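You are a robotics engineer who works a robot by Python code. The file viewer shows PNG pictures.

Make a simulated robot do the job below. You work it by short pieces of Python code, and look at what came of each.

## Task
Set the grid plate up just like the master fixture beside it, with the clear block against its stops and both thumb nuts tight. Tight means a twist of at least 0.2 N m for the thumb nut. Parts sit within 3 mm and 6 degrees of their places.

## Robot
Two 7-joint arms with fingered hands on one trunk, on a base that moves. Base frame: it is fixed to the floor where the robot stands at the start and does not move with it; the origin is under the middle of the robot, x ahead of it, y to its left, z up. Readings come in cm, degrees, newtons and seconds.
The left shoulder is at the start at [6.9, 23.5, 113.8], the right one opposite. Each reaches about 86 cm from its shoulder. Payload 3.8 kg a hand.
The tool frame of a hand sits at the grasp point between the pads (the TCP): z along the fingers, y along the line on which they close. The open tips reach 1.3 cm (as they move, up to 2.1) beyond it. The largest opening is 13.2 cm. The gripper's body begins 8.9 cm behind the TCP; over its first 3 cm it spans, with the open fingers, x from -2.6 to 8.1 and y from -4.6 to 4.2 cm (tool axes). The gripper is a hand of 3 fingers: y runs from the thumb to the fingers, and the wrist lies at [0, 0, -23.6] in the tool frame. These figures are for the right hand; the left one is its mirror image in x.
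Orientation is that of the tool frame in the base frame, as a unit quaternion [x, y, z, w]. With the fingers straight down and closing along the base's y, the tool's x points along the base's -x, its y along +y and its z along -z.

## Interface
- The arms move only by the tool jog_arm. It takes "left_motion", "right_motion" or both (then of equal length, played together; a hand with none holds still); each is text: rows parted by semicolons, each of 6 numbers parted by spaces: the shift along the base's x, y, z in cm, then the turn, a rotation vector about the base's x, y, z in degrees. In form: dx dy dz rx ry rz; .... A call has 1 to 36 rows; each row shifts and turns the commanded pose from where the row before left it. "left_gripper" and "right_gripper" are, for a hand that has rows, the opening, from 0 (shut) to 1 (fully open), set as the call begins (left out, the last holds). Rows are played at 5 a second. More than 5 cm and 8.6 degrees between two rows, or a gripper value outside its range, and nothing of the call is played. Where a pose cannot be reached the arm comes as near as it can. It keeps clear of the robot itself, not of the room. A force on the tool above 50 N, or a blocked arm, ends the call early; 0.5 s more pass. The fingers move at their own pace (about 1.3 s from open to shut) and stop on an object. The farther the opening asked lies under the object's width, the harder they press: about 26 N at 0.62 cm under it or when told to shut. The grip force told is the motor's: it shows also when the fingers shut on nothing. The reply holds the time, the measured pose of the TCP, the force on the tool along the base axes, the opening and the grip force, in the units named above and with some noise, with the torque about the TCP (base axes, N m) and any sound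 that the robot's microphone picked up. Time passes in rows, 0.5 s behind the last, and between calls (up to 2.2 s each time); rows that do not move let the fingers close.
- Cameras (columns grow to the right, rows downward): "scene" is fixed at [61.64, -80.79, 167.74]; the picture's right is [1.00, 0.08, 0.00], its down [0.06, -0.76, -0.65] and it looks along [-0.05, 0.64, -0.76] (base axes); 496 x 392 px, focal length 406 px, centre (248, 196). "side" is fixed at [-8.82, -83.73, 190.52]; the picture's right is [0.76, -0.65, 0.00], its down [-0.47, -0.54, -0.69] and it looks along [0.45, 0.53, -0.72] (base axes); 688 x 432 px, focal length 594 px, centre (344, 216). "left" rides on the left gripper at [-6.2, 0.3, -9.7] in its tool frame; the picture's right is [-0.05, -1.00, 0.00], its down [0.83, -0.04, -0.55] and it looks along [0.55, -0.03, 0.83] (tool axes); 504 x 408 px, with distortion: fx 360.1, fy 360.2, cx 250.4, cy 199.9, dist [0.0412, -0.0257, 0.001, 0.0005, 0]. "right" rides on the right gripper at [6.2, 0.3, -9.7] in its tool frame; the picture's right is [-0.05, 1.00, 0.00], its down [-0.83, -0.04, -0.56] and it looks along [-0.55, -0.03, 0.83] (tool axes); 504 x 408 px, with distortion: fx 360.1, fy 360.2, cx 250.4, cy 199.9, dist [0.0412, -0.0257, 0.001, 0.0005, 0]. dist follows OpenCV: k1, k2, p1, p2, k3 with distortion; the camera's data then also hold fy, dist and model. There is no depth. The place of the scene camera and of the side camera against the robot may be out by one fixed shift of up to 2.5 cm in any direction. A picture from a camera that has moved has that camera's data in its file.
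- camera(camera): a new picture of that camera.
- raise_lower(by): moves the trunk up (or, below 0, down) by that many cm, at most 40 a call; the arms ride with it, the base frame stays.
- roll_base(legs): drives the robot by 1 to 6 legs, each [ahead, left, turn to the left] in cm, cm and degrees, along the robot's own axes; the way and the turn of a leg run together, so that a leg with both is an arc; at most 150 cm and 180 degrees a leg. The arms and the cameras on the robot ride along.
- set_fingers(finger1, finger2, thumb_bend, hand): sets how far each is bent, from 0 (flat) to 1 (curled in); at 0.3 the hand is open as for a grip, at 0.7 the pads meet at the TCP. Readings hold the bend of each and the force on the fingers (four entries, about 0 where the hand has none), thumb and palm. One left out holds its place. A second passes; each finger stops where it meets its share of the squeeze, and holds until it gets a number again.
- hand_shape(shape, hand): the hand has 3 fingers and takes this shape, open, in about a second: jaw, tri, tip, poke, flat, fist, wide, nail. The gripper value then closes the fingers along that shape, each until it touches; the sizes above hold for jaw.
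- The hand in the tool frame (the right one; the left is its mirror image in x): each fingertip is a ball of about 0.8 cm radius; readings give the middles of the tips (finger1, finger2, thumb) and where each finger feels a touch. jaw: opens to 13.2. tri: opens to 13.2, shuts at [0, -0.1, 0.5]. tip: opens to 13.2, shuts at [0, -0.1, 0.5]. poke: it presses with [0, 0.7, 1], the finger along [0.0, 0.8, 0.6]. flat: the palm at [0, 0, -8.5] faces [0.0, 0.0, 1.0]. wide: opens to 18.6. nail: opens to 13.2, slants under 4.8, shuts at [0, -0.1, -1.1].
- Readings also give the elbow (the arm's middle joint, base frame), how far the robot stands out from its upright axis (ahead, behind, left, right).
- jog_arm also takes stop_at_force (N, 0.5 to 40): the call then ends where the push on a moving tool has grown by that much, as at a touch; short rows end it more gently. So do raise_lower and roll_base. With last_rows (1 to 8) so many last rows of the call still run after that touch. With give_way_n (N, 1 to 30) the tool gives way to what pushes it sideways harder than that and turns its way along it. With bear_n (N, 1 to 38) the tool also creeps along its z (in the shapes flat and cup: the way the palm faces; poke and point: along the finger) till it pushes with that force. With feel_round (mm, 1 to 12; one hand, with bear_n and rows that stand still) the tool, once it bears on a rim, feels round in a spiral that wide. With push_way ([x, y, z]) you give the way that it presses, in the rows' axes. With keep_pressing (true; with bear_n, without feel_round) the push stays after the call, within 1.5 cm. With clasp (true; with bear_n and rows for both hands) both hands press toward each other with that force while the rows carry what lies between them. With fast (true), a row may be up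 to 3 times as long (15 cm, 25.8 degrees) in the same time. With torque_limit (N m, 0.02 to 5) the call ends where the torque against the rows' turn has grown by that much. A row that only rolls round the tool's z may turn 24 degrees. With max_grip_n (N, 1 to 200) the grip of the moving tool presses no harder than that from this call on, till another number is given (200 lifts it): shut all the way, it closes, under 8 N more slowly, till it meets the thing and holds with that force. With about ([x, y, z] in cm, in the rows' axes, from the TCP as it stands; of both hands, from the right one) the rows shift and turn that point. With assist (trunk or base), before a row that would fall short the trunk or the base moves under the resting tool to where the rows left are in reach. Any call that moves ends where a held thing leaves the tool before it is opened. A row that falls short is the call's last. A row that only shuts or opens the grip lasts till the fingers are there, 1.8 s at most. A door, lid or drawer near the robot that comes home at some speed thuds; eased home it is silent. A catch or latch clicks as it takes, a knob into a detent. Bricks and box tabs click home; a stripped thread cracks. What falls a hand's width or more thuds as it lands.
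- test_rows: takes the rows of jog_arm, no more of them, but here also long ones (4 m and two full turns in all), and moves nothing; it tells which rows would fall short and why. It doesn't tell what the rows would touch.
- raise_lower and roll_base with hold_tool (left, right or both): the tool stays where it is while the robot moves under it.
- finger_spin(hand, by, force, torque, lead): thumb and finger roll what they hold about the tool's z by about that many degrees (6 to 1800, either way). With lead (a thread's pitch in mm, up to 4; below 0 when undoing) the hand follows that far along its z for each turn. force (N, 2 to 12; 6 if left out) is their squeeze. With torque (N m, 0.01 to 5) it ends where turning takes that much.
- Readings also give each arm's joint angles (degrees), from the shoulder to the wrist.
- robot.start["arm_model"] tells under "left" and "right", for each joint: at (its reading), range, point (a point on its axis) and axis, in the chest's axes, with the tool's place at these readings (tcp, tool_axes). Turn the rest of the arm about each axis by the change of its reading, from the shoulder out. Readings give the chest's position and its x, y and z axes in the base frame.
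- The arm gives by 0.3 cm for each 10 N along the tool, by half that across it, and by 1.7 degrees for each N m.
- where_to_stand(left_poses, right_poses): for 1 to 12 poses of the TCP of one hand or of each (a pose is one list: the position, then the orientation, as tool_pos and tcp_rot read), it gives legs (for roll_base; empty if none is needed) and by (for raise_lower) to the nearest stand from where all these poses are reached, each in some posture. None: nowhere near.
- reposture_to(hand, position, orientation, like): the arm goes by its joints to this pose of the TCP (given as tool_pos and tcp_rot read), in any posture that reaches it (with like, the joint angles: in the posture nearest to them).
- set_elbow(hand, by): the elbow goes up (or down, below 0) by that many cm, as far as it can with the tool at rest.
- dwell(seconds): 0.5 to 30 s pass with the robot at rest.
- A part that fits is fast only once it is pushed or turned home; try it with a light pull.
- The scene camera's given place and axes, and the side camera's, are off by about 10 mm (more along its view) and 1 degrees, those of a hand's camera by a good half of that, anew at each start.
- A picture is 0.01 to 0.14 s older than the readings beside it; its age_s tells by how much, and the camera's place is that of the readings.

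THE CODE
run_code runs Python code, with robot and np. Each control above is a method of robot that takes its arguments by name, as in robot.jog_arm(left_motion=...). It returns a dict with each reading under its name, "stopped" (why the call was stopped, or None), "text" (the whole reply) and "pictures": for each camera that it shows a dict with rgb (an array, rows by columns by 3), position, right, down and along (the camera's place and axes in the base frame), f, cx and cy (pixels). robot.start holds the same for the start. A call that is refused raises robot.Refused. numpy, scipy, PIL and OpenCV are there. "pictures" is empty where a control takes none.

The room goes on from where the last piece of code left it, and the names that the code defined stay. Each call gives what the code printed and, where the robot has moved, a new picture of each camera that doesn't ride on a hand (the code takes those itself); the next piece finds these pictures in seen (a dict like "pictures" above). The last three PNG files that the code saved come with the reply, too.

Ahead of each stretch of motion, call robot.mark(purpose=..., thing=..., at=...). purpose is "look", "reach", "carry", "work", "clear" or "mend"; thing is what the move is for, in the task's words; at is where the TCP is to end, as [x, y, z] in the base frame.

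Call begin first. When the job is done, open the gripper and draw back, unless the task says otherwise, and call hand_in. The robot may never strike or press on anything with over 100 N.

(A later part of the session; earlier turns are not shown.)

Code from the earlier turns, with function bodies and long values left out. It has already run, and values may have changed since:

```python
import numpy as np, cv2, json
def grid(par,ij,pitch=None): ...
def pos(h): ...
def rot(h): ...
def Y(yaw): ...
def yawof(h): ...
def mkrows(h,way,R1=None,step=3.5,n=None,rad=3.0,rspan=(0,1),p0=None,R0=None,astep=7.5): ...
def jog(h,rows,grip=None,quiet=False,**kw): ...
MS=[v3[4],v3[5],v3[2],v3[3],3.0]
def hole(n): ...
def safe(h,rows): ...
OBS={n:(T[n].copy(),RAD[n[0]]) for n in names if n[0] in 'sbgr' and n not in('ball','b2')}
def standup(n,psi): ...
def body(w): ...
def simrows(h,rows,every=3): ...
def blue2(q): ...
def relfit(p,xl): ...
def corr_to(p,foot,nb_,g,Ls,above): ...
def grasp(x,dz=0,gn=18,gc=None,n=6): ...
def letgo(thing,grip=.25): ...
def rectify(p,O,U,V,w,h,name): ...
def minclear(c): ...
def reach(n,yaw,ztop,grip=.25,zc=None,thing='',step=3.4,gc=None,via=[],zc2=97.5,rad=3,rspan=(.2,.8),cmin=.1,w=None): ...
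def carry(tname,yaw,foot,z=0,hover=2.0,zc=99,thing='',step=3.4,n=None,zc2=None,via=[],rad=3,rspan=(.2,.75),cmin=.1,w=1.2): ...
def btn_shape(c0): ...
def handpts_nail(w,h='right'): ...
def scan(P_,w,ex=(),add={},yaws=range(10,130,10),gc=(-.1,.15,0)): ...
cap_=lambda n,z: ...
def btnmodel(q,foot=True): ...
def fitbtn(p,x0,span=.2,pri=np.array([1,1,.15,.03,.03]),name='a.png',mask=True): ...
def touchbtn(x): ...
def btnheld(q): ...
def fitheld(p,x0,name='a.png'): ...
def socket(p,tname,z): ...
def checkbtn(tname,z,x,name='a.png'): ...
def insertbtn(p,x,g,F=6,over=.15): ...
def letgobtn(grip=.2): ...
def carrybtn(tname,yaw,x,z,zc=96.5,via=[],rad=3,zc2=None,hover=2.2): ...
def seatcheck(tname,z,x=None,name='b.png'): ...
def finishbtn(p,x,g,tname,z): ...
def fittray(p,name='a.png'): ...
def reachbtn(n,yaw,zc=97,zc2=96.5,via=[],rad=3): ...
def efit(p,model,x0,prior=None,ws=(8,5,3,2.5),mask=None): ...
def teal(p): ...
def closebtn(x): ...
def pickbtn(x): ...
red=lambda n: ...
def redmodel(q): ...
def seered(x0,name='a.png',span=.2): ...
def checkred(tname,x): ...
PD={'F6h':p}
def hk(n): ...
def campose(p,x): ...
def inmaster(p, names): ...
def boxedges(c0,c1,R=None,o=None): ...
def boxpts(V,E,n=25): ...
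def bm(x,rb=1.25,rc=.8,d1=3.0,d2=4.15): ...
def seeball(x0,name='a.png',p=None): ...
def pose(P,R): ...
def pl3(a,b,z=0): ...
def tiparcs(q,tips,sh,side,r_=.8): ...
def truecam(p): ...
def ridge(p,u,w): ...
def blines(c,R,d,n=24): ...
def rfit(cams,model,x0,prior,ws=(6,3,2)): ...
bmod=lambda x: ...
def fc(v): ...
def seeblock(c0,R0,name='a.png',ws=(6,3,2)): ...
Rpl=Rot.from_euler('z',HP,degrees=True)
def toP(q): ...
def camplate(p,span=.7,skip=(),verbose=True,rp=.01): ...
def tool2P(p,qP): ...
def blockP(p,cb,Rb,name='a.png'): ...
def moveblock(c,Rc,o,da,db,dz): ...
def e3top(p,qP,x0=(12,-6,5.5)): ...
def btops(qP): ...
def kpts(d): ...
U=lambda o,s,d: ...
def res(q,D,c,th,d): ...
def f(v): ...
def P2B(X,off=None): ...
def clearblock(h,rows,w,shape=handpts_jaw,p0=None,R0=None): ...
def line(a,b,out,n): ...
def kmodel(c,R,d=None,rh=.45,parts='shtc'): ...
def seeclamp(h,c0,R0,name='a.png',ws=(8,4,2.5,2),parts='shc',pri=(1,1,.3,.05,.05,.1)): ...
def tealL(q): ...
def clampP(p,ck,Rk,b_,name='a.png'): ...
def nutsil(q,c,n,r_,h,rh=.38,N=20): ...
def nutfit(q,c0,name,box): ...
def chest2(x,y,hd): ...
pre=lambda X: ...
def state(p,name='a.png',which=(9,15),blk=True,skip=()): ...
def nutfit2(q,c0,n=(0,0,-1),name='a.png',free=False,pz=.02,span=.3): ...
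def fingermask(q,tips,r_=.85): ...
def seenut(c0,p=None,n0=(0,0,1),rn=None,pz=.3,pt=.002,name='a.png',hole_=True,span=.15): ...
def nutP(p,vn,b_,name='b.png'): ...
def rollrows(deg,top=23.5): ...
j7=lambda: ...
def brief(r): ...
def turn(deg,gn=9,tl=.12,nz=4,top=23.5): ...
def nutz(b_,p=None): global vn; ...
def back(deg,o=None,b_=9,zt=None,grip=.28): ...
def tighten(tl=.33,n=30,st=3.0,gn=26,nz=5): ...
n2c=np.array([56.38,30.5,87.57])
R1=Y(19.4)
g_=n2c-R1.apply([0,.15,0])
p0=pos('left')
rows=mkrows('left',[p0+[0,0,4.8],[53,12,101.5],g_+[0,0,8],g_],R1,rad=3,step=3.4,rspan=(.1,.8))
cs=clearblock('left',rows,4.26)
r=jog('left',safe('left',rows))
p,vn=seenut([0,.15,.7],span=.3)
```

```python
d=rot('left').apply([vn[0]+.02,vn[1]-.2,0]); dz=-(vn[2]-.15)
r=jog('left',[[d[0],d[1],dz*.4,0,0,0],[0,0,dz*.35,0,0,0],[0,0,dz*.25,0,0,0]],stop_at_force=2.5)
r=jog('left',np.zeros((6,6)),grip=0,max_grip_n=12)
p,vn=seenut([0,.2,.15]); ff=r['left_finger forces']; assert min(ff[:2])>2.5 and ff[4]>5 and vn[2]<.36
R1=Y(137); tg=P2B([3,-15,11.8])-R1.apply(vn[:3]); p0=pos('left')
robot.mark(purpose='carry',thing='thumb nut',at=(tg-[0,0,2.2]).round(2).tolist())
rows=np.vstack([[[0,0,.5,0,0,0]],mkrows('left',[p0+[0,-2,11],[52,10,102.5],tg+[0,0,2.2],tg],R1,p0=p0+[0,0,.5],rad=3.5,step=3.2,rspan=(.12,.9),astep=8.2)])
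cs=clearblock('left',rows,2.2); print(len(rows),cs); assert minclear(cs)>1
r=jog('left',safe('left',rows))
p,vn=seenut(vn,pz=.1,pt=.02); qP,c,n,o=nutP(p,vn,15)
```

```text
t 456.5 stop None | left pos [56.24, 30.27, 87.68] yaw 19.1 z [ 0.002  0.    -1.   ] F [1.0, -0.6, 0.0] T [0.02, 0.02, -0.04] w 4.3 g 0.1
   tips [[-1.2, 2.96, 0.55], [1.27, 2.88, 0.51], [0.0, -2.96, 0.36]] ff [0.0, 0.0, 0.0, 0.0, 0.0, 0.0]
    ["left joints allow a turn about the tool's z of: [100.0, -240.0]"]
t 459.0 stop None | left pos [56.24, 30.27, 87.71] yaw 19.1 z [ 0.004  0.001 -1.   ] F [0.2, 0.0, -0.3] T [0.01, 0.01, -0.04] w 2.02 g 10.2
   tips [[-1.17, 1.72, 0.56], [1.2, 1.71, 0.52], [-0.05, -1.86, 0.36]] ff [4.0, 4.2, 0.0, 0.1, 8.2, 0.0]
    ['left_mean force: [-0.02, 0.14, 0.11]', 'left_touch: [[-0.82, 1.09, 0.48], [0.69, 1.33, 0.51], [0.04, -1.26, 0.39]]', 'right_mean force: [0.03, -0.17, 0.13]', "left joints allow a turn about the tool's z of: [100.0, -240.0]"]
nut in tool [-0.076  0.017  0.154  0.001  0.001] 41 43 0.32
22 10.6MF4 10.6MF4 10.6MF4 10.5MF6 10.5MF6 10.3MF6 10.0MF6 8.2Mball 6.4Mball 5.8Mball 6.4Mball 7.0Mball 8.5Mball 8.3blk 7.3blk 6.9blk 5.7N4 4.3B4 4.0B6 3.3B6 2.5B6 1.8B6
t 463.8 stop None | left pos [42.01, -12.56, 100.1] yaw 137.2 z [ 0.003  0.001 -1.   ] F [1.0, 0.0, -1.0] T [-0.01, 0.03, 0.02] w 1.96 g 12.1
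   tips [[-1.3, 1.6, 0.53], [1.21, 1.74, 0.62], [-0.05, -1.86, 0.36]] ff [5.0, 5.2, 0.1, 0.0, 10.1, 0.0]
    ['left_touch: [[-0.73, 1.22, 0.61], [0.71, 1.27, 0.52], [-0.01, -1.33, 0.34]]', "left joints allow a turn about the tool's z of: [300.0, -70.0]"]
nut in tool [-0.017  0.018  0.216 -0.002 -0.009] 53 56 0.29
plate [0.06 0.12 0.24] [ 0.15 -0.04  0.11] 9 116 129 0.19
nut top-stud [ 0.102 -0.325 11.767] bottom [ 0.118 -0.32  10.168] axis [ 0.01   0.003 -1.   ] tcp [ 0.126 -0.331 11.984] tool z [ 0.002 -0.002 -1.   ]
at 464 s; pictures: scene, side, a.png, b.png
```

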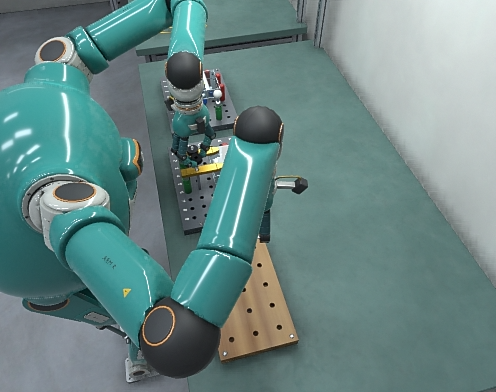

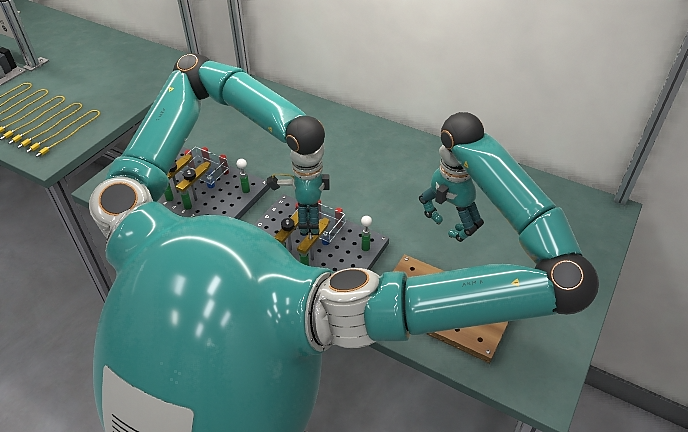

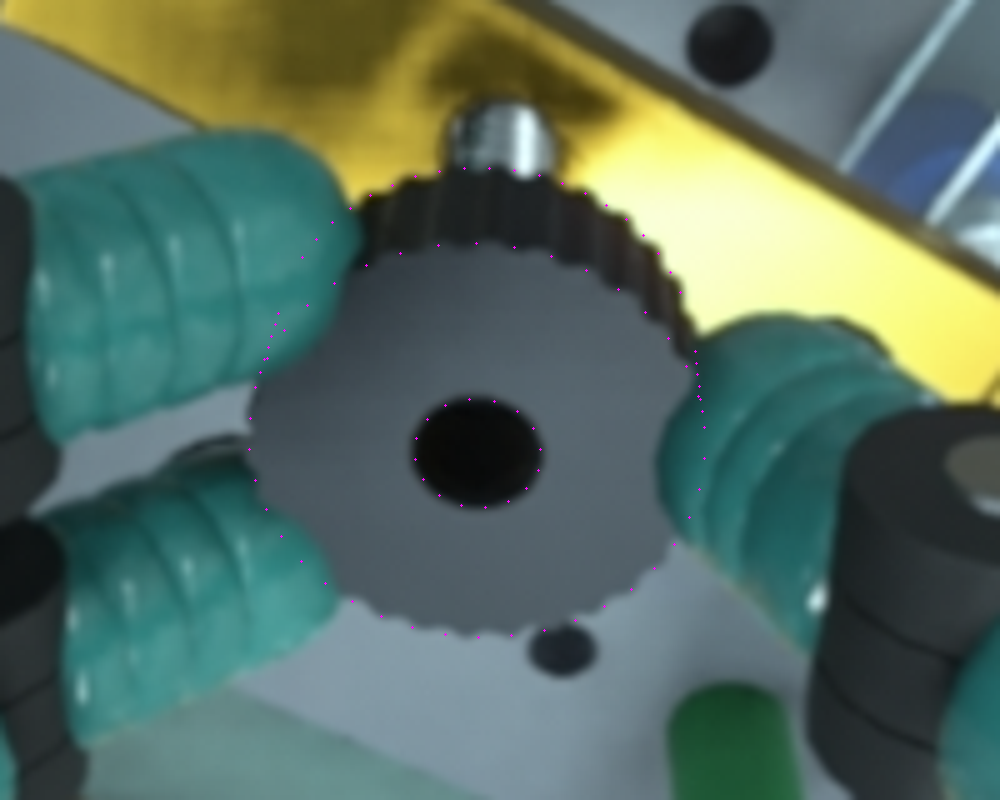

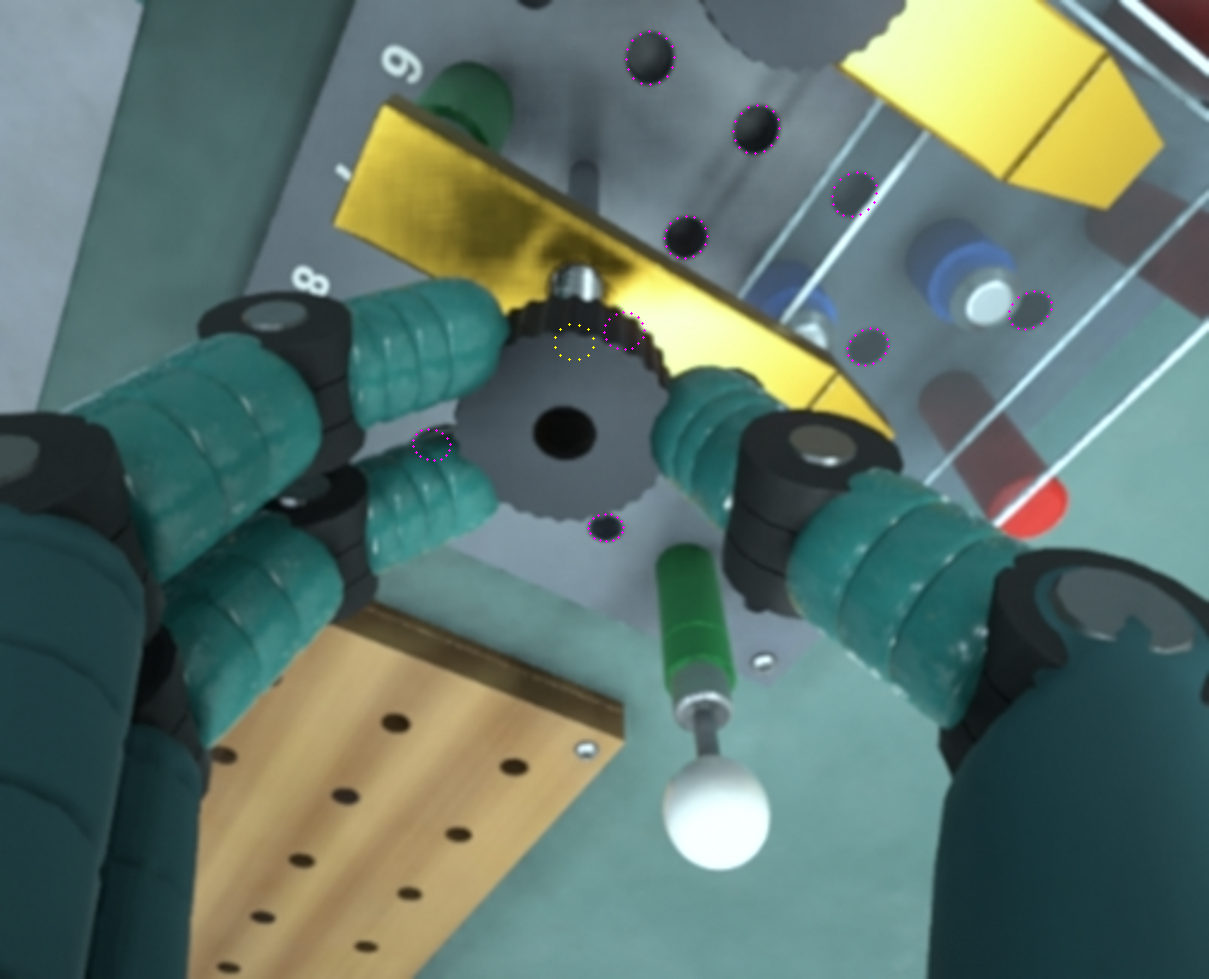

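```python
PD['n2p']=p
d=Rpl.apply([-.12,.32,0])
robot.mark(purpose='work',thing='thumb nut',at=(pos('left')+d-[0,0,2.8]).round(2).tolist())
r=jog('left',[[d[0]*.7,d[1]*.7,-.1,0,0,0],[d[0]*.3,d[1]*.3,-.2,0,0,0]]+[[0,0,-.2,0,0,0]]*4+[[0,0,-.3,0,0,0]]*2+[[0,0,-.15,0,0,0]]*6,stop_at_force=4)
p,c,o=nutz(15)
```

```text
t 467.3 stop stopped in row 14 (left hand): the force on the tool changed by as much as was asked; the commanded pose now lies on the row's line, as far along as the tool got | left pos [41.78, -12.3, 97.87] yaw 137.2 z [ 0.003  0.001 -1.   ] F [-0.5, -0.4, 0.5] T [-0.05, 0.0, 0.02] w 1.96 g 11.9
   tips [[-1.3, 1.6, 0.53], [1.17, 1.78, 0.48], [-0.05, -1.86, 0.36]] ff [5.6, 6.0, 0.0, 0.0, 10.3, 0.0]
    ['left_touch: [[-0.79, 1.24, 0.54], [0.65, 1.23, 0.52], [0.04, -1.23, 0.37]]', "left joints allow a turn about the tool's z of: [300.0, -40.0]", "stopped in row 14 (left hand): the force on the tool changed by as much as was asked; the commanded pose now lies on the row's line, as far along as the tool got"]
nut in tool [-0.027  0.012  0.199  0.002  0.001] 35 38 0.39
plate [0.04 0.14 0.32] [ 0.3  -0.21  0.12] 9 143 143 0.24
nut top-stud [0.022 0.012 9.478] bottom [0.021 0.001 7.878] axis [-0.001 -0.007 -1.   ] tcp [ 0.045 -0.006  9.677] tool z [-0.001 -0.005 -1.   ]
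at 467 s; pictures: scene, side, a.png, c.png
```

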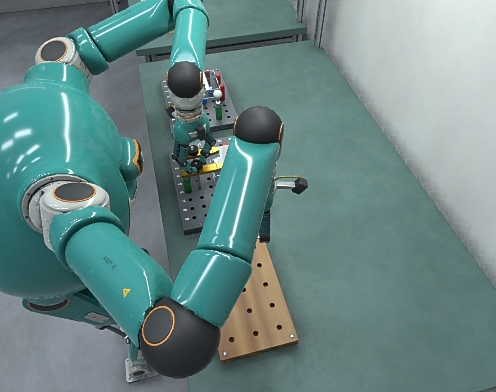

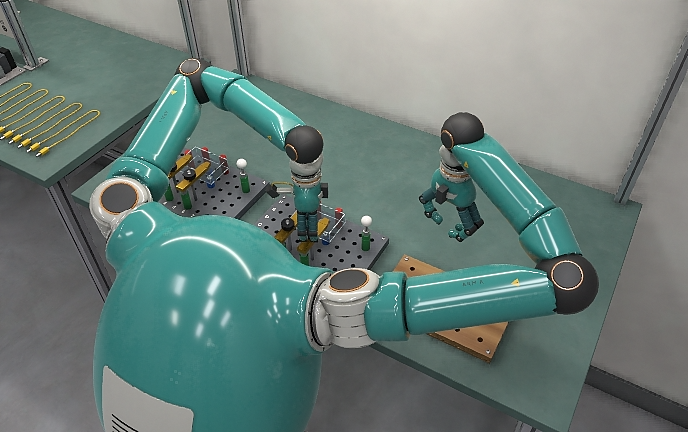

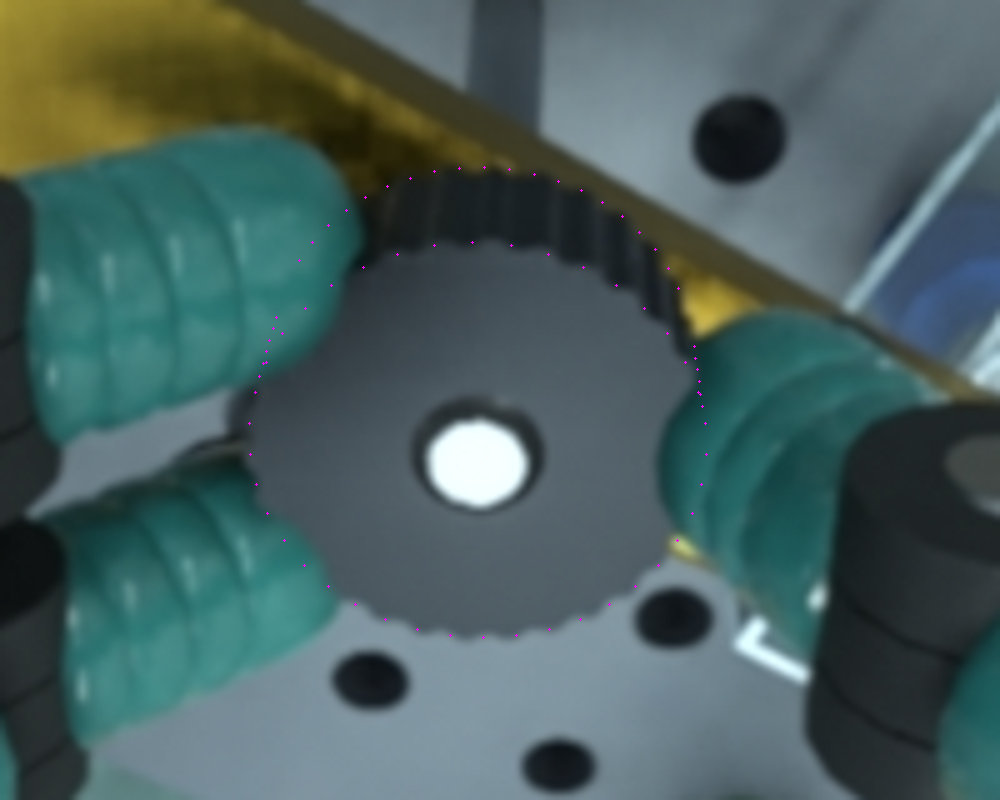

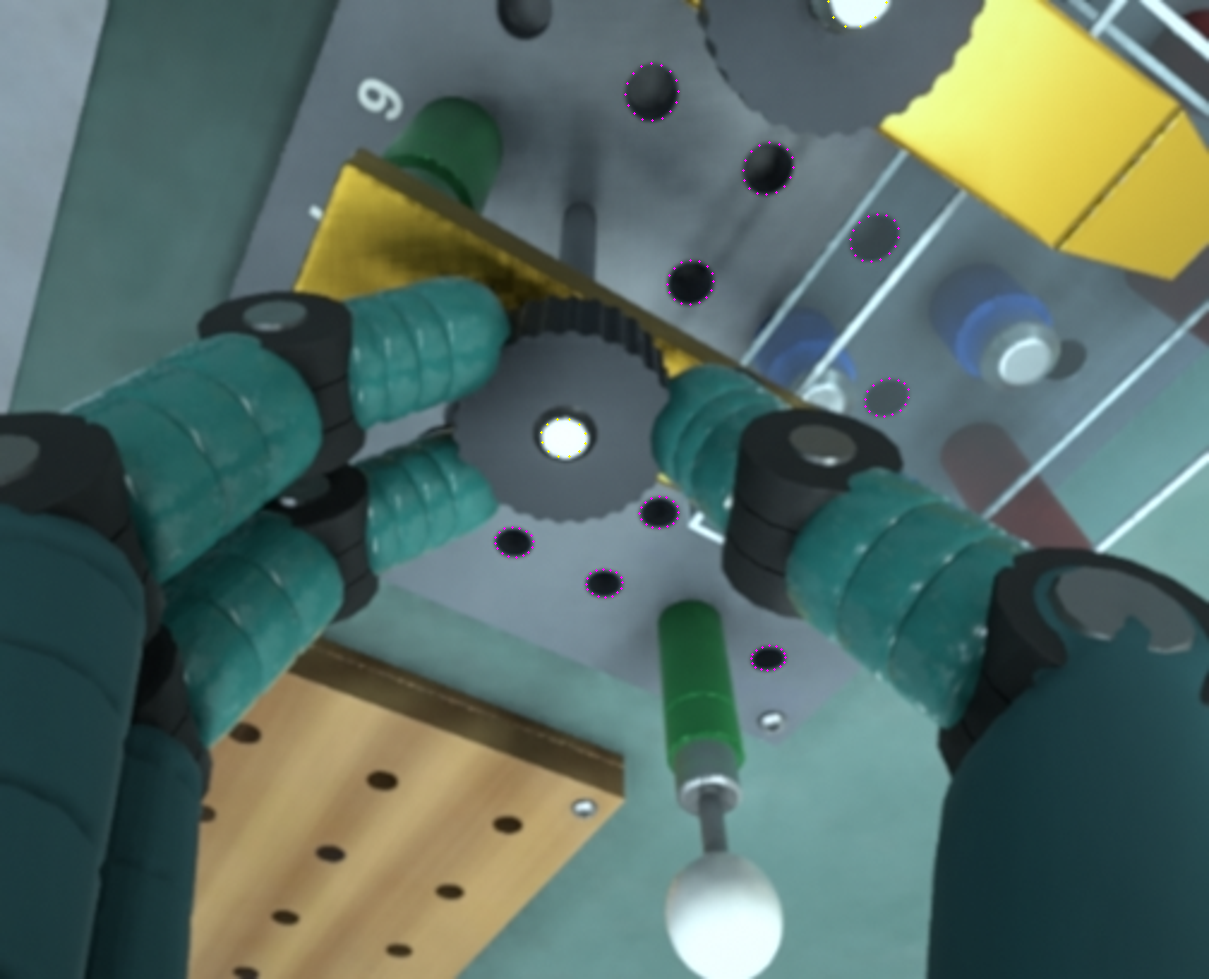

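```python
rows=np.vstack([[[0,0,-.12,0,0,0]],rollrows(275)]); safe('left',rows)
r=jog('left',rows,torque_limit=.14,quiet=True); brief(r)
p,c,o=nutz(15)
if not r['stopped']:
    r=back(280,o,15,max(9.18,c[2]+.02)); r=turn(280)
    p,c,o=nutz(15)
```

```text
t 470.6 stop None pos [41.83, -12.25, 97.79] yaw -138.1 j [107.8, 35.2, -61.9, 122.0, -81.5, 98.5, -139.9] F [-0.1, -3.2, 1.8] T [-0.03, -0.01, 0.0] w 1.95 ff [7.0, 7.0, 0.0, 0.0, 10.2, 0.0] ['left_touch: [[-0.82, 1.19, 0.5], [0.69, 1.22, 0.57], [-0.02, -1.32, 0.39]]']
nut in tool [-0.083  0.013  0.127  0.     0.001] 31 36 0.5
plate [0.02 0.07 0.32] [-0.01  0.14  0.09] 8 125 128 0.25
nut top-stud [-0.015 -0.009  9.455] bottom [-0.006 -0.019  7.855] axis [ 0.005 -0.007 -1.   ] tcp [0.056 0.036 9.582] tool z [ 0.005 -0.006 -1.   ]
t 475.7 stop None pos [41.91, -12.3, 97.47] yaw 142.2 j [125.0, 41.0, -80.1, 122.3, -73.4, 79.8, 136.3] F [-0.3, 0.3, 0.5] T [0.01, -0.03, -0.01] w 3.67 ff [0.0, 0.0, 0.0, 0.1, 0.0, 0.0] []
t 480.6 stop None pos [41.87, -12.3, 97.41] yaw -138.1 j [107.5, 34.7, -61.7, 121.8, -81.8, 99.0, -139.7] F [-1.9, -0.8, 0.4] T [-0.03, -0.01, 0.08] w 1.99 ff [4.2, 5.0, 0.1, 0.1, 7.8, 0.0] ['left_touch: [[-0.75, 1.3, 0.5], [0.76, 1.21, 0.49], [0.06, -1.27, 0.38]]']
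nut in tool [-0.084  0.033 -0.019 -0.     0.001] 32 37 0.4
plate [0.05 0.01 0.2 ] [0.07 0.12 0.11] 9 134 139 0.23
nut top-stud [-0.013 -0.008  9.346] bottom [-0.009 -0.012  7.746] axis [ 0.002 -0.002 -1.   ] tcp [0.052 0.054 9.327] tool z [ 0.002 -0.001 -1.   ]
at 481 s; pictures: scene, side, a.png, c.png
```

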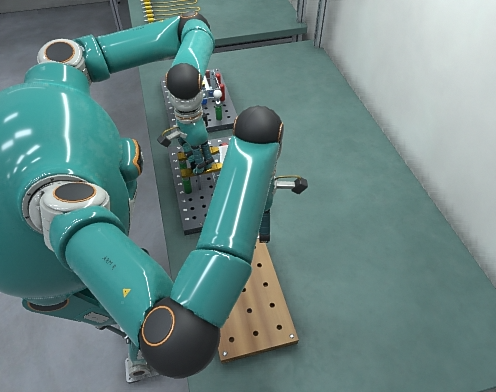

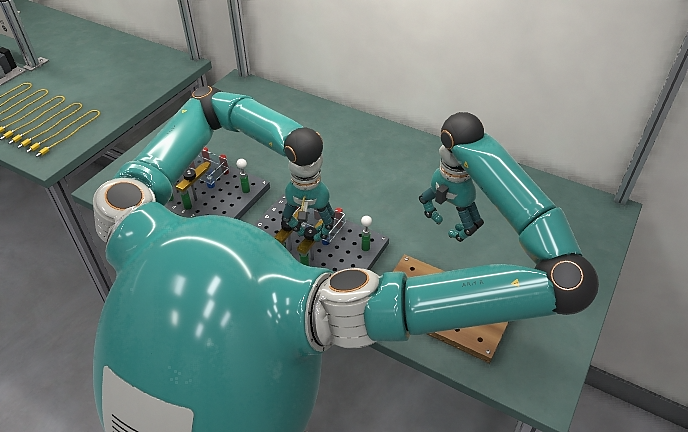

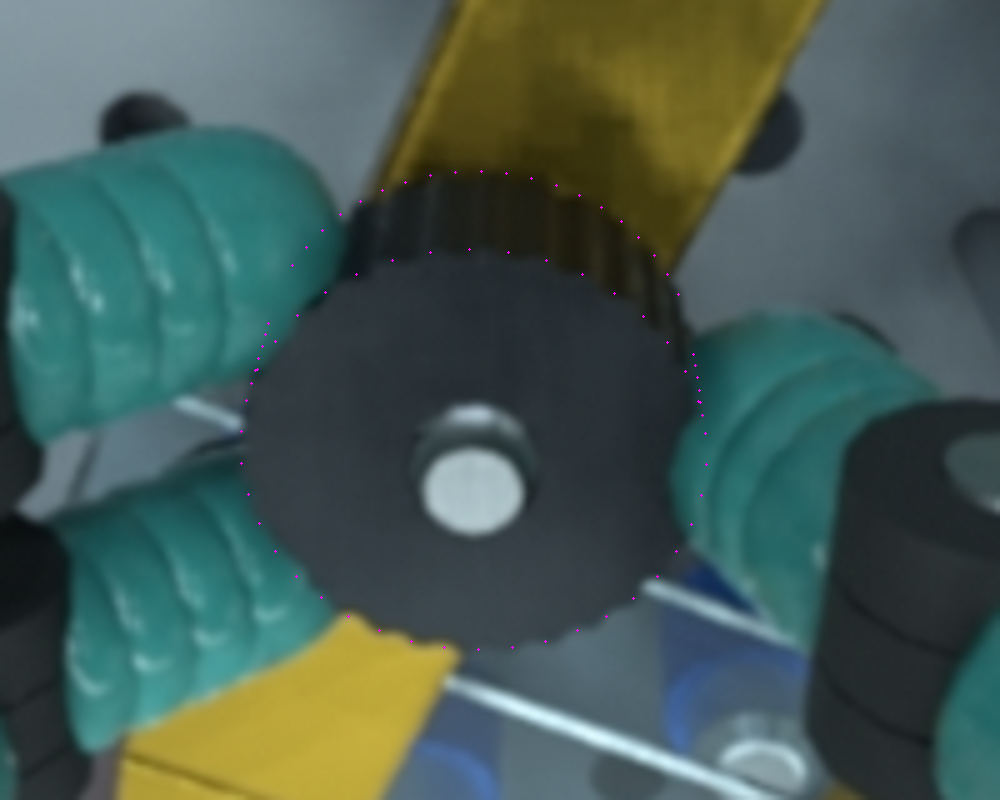

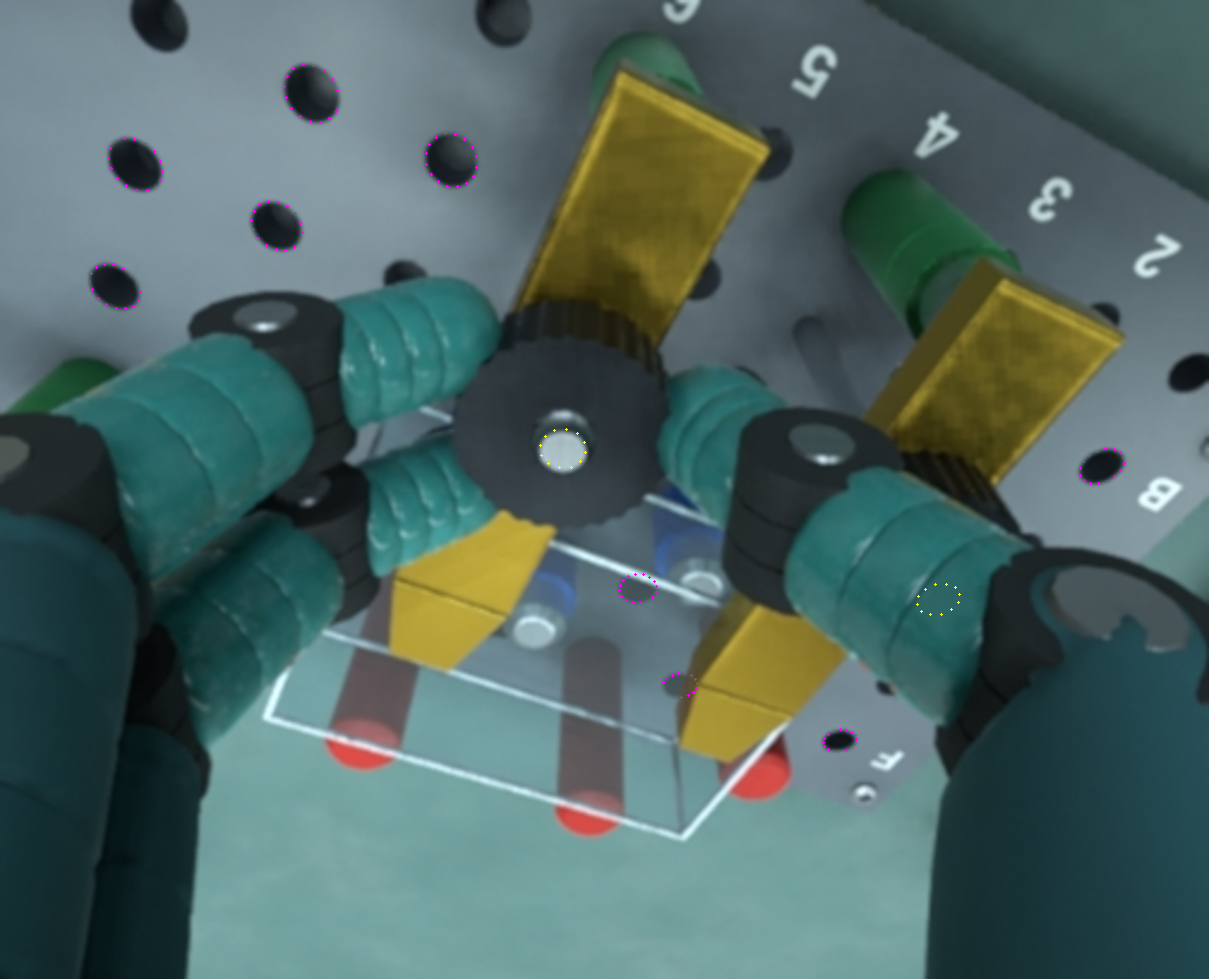

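```python
for k in range(3):
    r=back(285,o,15,max(9.2,min(o[2],c[2]+.05))); r=turn(285)
    p,c,o=nutz(15)
    if r['stopped']: break
qP=state(p,'b.png')
```

```text
t 485.3 stop None pos [41.91, -12.13, 97.55] yaw 147.2 j [125.4, 41.0, -80.9, 122.3, -73.4, 79.1, 141.2] F [-0.5, -0.4, 0.4] T [0.05, 0.06, -0.03] w 3.67 ff [0.0, 0.0, 0.0, 0.0, 0.1, 0.0] []
t 490.3 stop None pos [41.69, -12.14, 97.41] yaw -137.9 j [107.4, 35.2, -62.2, 122.0, -81.9, 98.3, -140.0] F [-2.3, 1.6, 0.3] T [0.01, 0.03, 0.05] w 2.0 ff [4.6, 3.2, 0.0, 0.1, 8.9, 0.1] ['left_touch: [[-0.94, 1.35, 0.46], [0.77, 1.26, 0.5], [-0.09, -1.31, 0.39]]']
nut in tool [-0.1    0.061  0.122  0.     0.003] 38 42 0.4
plate [-0.08  0.17  0.19] [0.06 0.2  0.03] 8 121 127 0.2
nut top-stud [-0.013  0.002  9.21 ] bottom [-0.005 -0.011  7.61 ] axis [ 0.005 -0.008 -1.   ] tcp [0.055 0.097 9.332] tool z [ 0.004 -0.005 -1.   ]
t 494.9 stop None pos [41.68, -12.18, 97.67] yaw 147.2 j [125.0, 41.4, -80.6, 122.6, -73.5, 79.0, 141.1] F [0.3, -0.5, -0.4] T [-0.01, 0.0, -0.01] w 3.79 ff [0.0, 0.1, 0.1, 0.0, 0.0, 0.0] []
t 499.8 stop None pos [41.68, -12.39, 97.49] yaw -138.3 j [107.1, 35.2, -61.9, 122.2, -82.0, 97.9, -140.1] F [-2.8, -0.2, -0.4] T [-0.02, 0.01, 0.03] w 2.23 ff [3.5, 3.6, 0.0, 0.1, 7.8, 0.0] ['left_touch: [[-0.95, 1.01, 0.45], [0.98, 1.21, 0.48], [0.14, -1.41, 0.39]]']
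nut in tool [ 0.02   0.014  0.063 -0.002 -0.   ] 33 38 0.38
plate [-0.04  0.04  0.31] [ 0.23 -0.36 -0.14] 6 89 92 0.22
nut top-stud [0.026 0.008 9.24 ] bottom [ 0.007 -0.022  7.64 ] axis [-0.011 -0.018 -1.   ] tcp [0.002 0.014 9.303] tool z [-0.01  -0.018 -1.   ]
t 504.5 stop None pos [41.63, -12.44, 97.54] yaw 147.0 j [126.6, 41.3, -81.2, 122.4, -72.5, 78.6, 141.0] F [-0.1, 0.1, 0.6] T [-0.01, 0.0, 0.0] w 3.7 ff [0.0, 0.0, 0.0, 0.0, 0.1, 0.0] []
t 509.4 stop None pos [41.85, -12.51, 97.39] yaw -138.1 j [108.0, 35.2, -62.6, 121.7, -81.5, 97.7, -140.1] F [2.4, 0.4, 0.4] T [0.02, -0.06, 0.06] w 2.13 ff [4.0, 5.7, 0.0, 0.0, 6.8, 0.0] ['left_touch: [[-0.81, 1.09, 0.49], [0.69, 1.25, 0.49], [-0.02, -1.39, 0.43]]']
nut in tool [-0.042 -0.113  0.189 -0.002 -0.   ] 37 38 0.37
plate [-0.07 -0.03  0.25] [0.13 0.26 0.03] 8 123 128 0.23
nut top-stud [-0.02  -0.007  9.054] bottom [-0.025 -0.018  7.454] axis [-0.003 -0.007 -1.   ] tcp [ 0.062 -0.093  9.243] tool z [-0.001 -0.006 -1.   ]
plate [-0.07 -0.03  0.25] [0.13 0.26 0.03] 8 123 128 0.23
clamp b=9 [0.053 0.109] deg 0.79 44 50 0.19
clamp b=15 [-0.023 -0.032] deg 0.15 41 49 0.25
block - master (a,b) [-0.009 -0.016] deg 0.32 81 91 0.15
at 509 s; pictures: scene, side, a.png, c.png, b.png
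```

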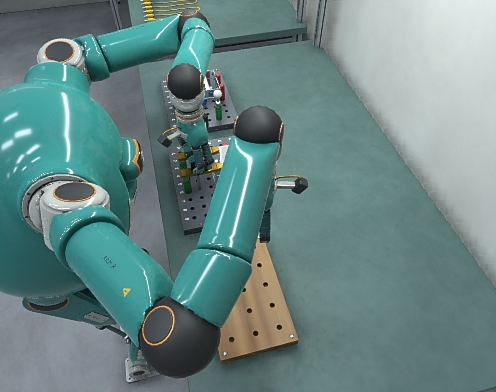

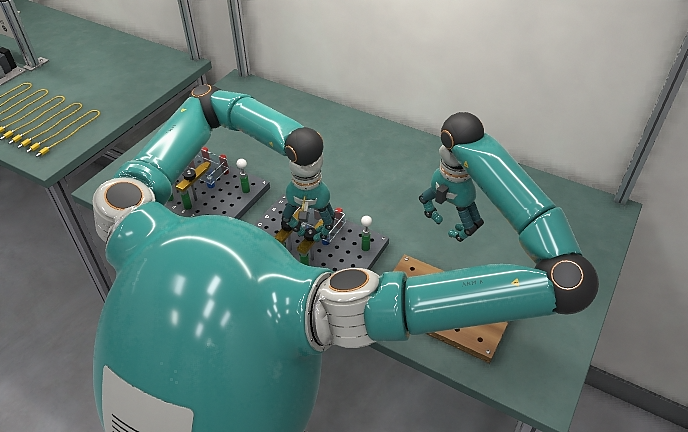

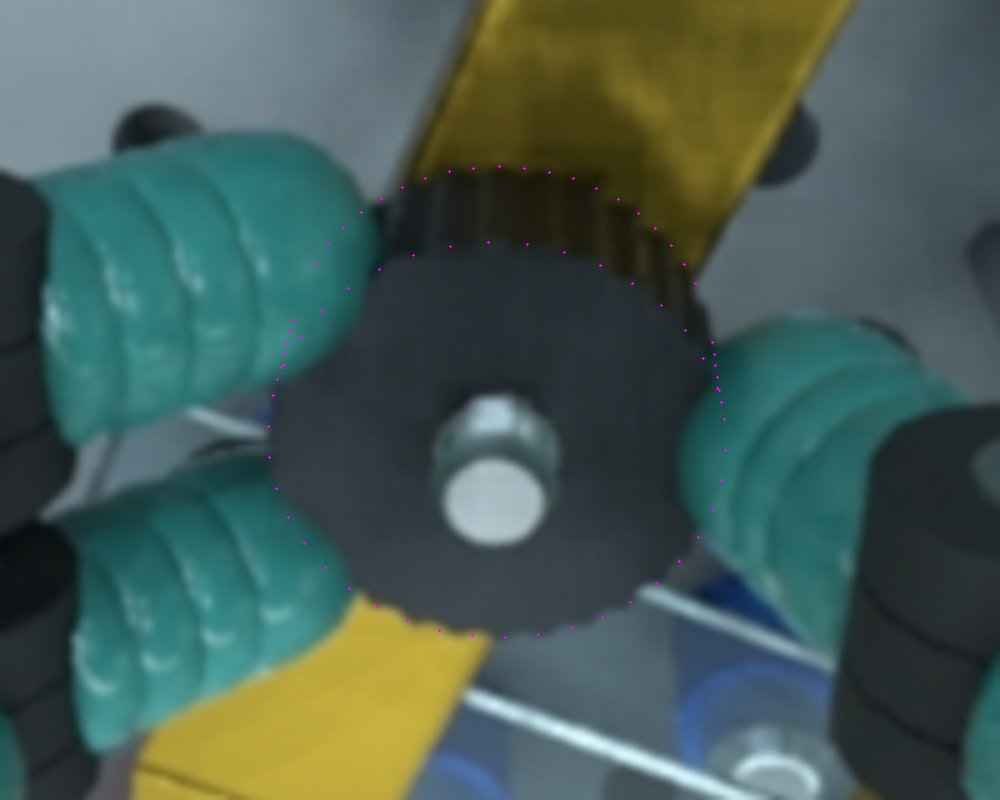

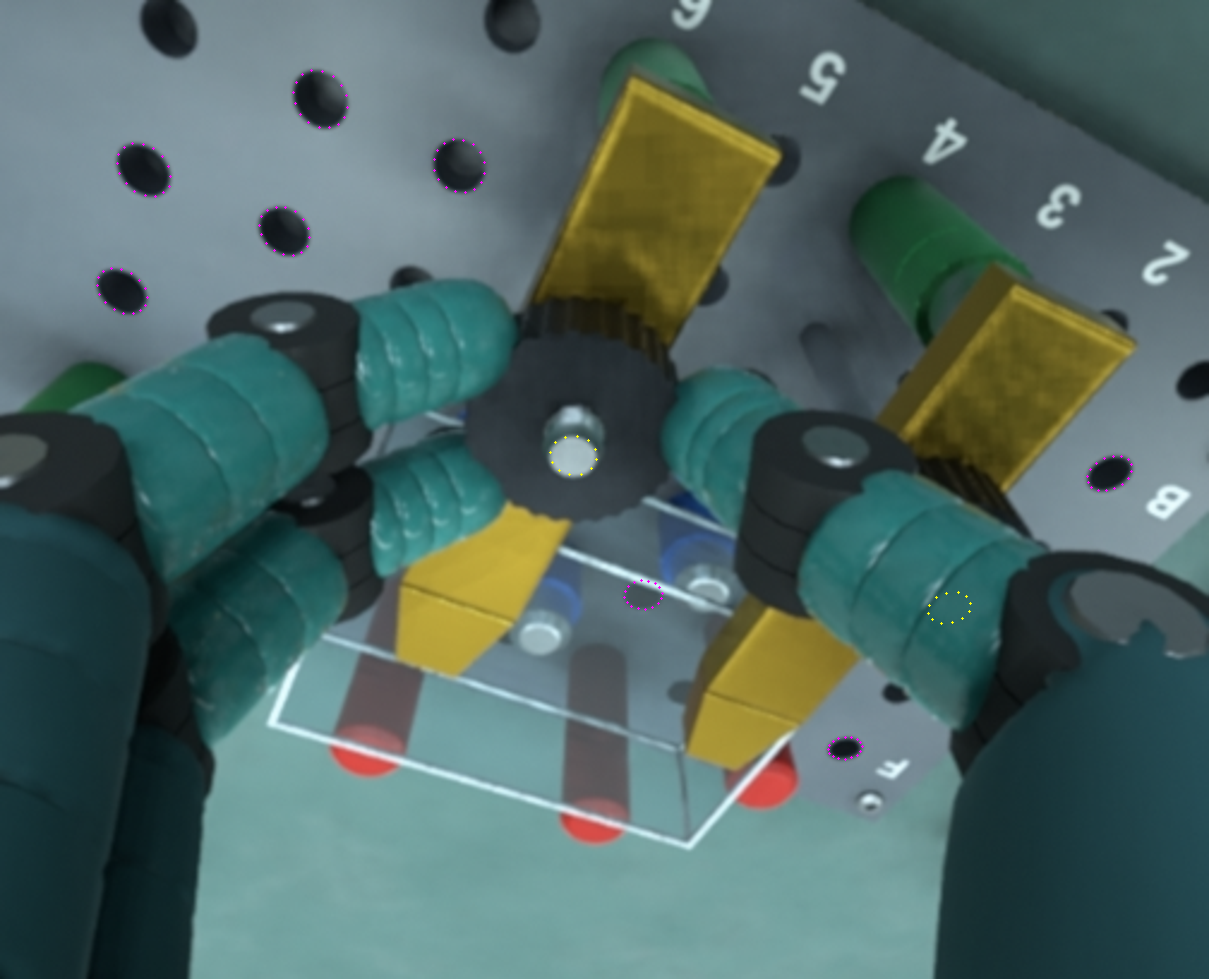

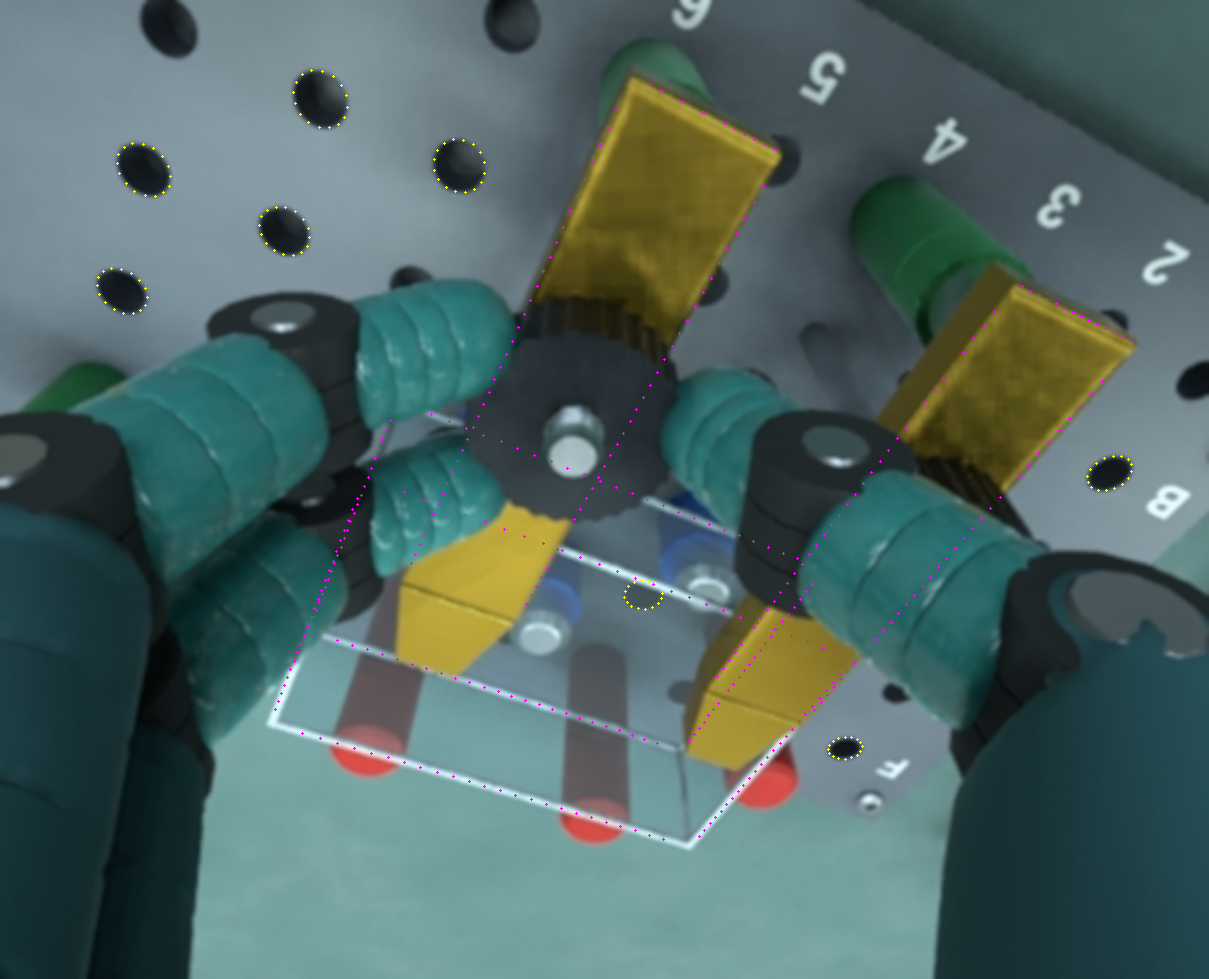

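```python
r=back(285,o,15,9.17); r=turn(250,gn=10,tl=.1,top=12)
p,c,o=nutz(15); qP=state(p,'b.png')
```

```text
t 514.1 stop None pos [41.77, -12.46, 97.38] yaw 147.1 j [126.2, 41.2, -82.5, 122.3, -72.9, 77.2, 140.5] F [0.3, -0.5, -0.1] T [-0.01, -0.03, 0.01] w 3.75 ff [0.1, 0.1, 0.1, 0.0, 0.0, 0.0] []
t 518.0 stop stopped in row 13 (left hand): the torque grew by the amount asked; the commanded pose is now the measured one pos [41.72, -12.25, 97.21] yaw 59.7 j [119.1, 40.0, -74.7, 122.6, -76.4, 84.6, 55.5] F [0.3, 0.5, 0.6] T [0.01, 0.0, -0.02] w 2.11 ff [5.4, 5.7, 0.0, 0.0, 8.0, 0.0] ['left_touch: [[-0.64, 1.13, 0.54], [0.79, 1.11, 0.53], [-0.03, -1.47, 0.38]]']
nut in tool [-0.074 -0.158  0.229 -0.     0.002] 39 41 0.28
plate [0.18 0.06 0.11] [ 0.11 -0.18 -0.03] 9 127 130 0.17
nut top-stud [0.004 0.016 8.998] bottom [-0.002 -0.004  7.398] axis [-0.004 -0.013 -1.   ] tcp [-0.154  0.092  9.226] tool z [-0.003 -0.014 -1.   ]
plate [0.18 0.06 0.11] [ 0.11 -0.18 -0.03] 9 127 130 0.17
clamp b=9 [-0.041  0.037] deg 0.04 19 23 0.31
clamp b=15 [-0.056 -0.047] deg -0.40 33 43 0.24
block - master (a,b) [ 0.012 -0.103] deg -0.14 16 16 0.04
at 518 s; pictures: scene, side, a.png, c.png, b.png
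```

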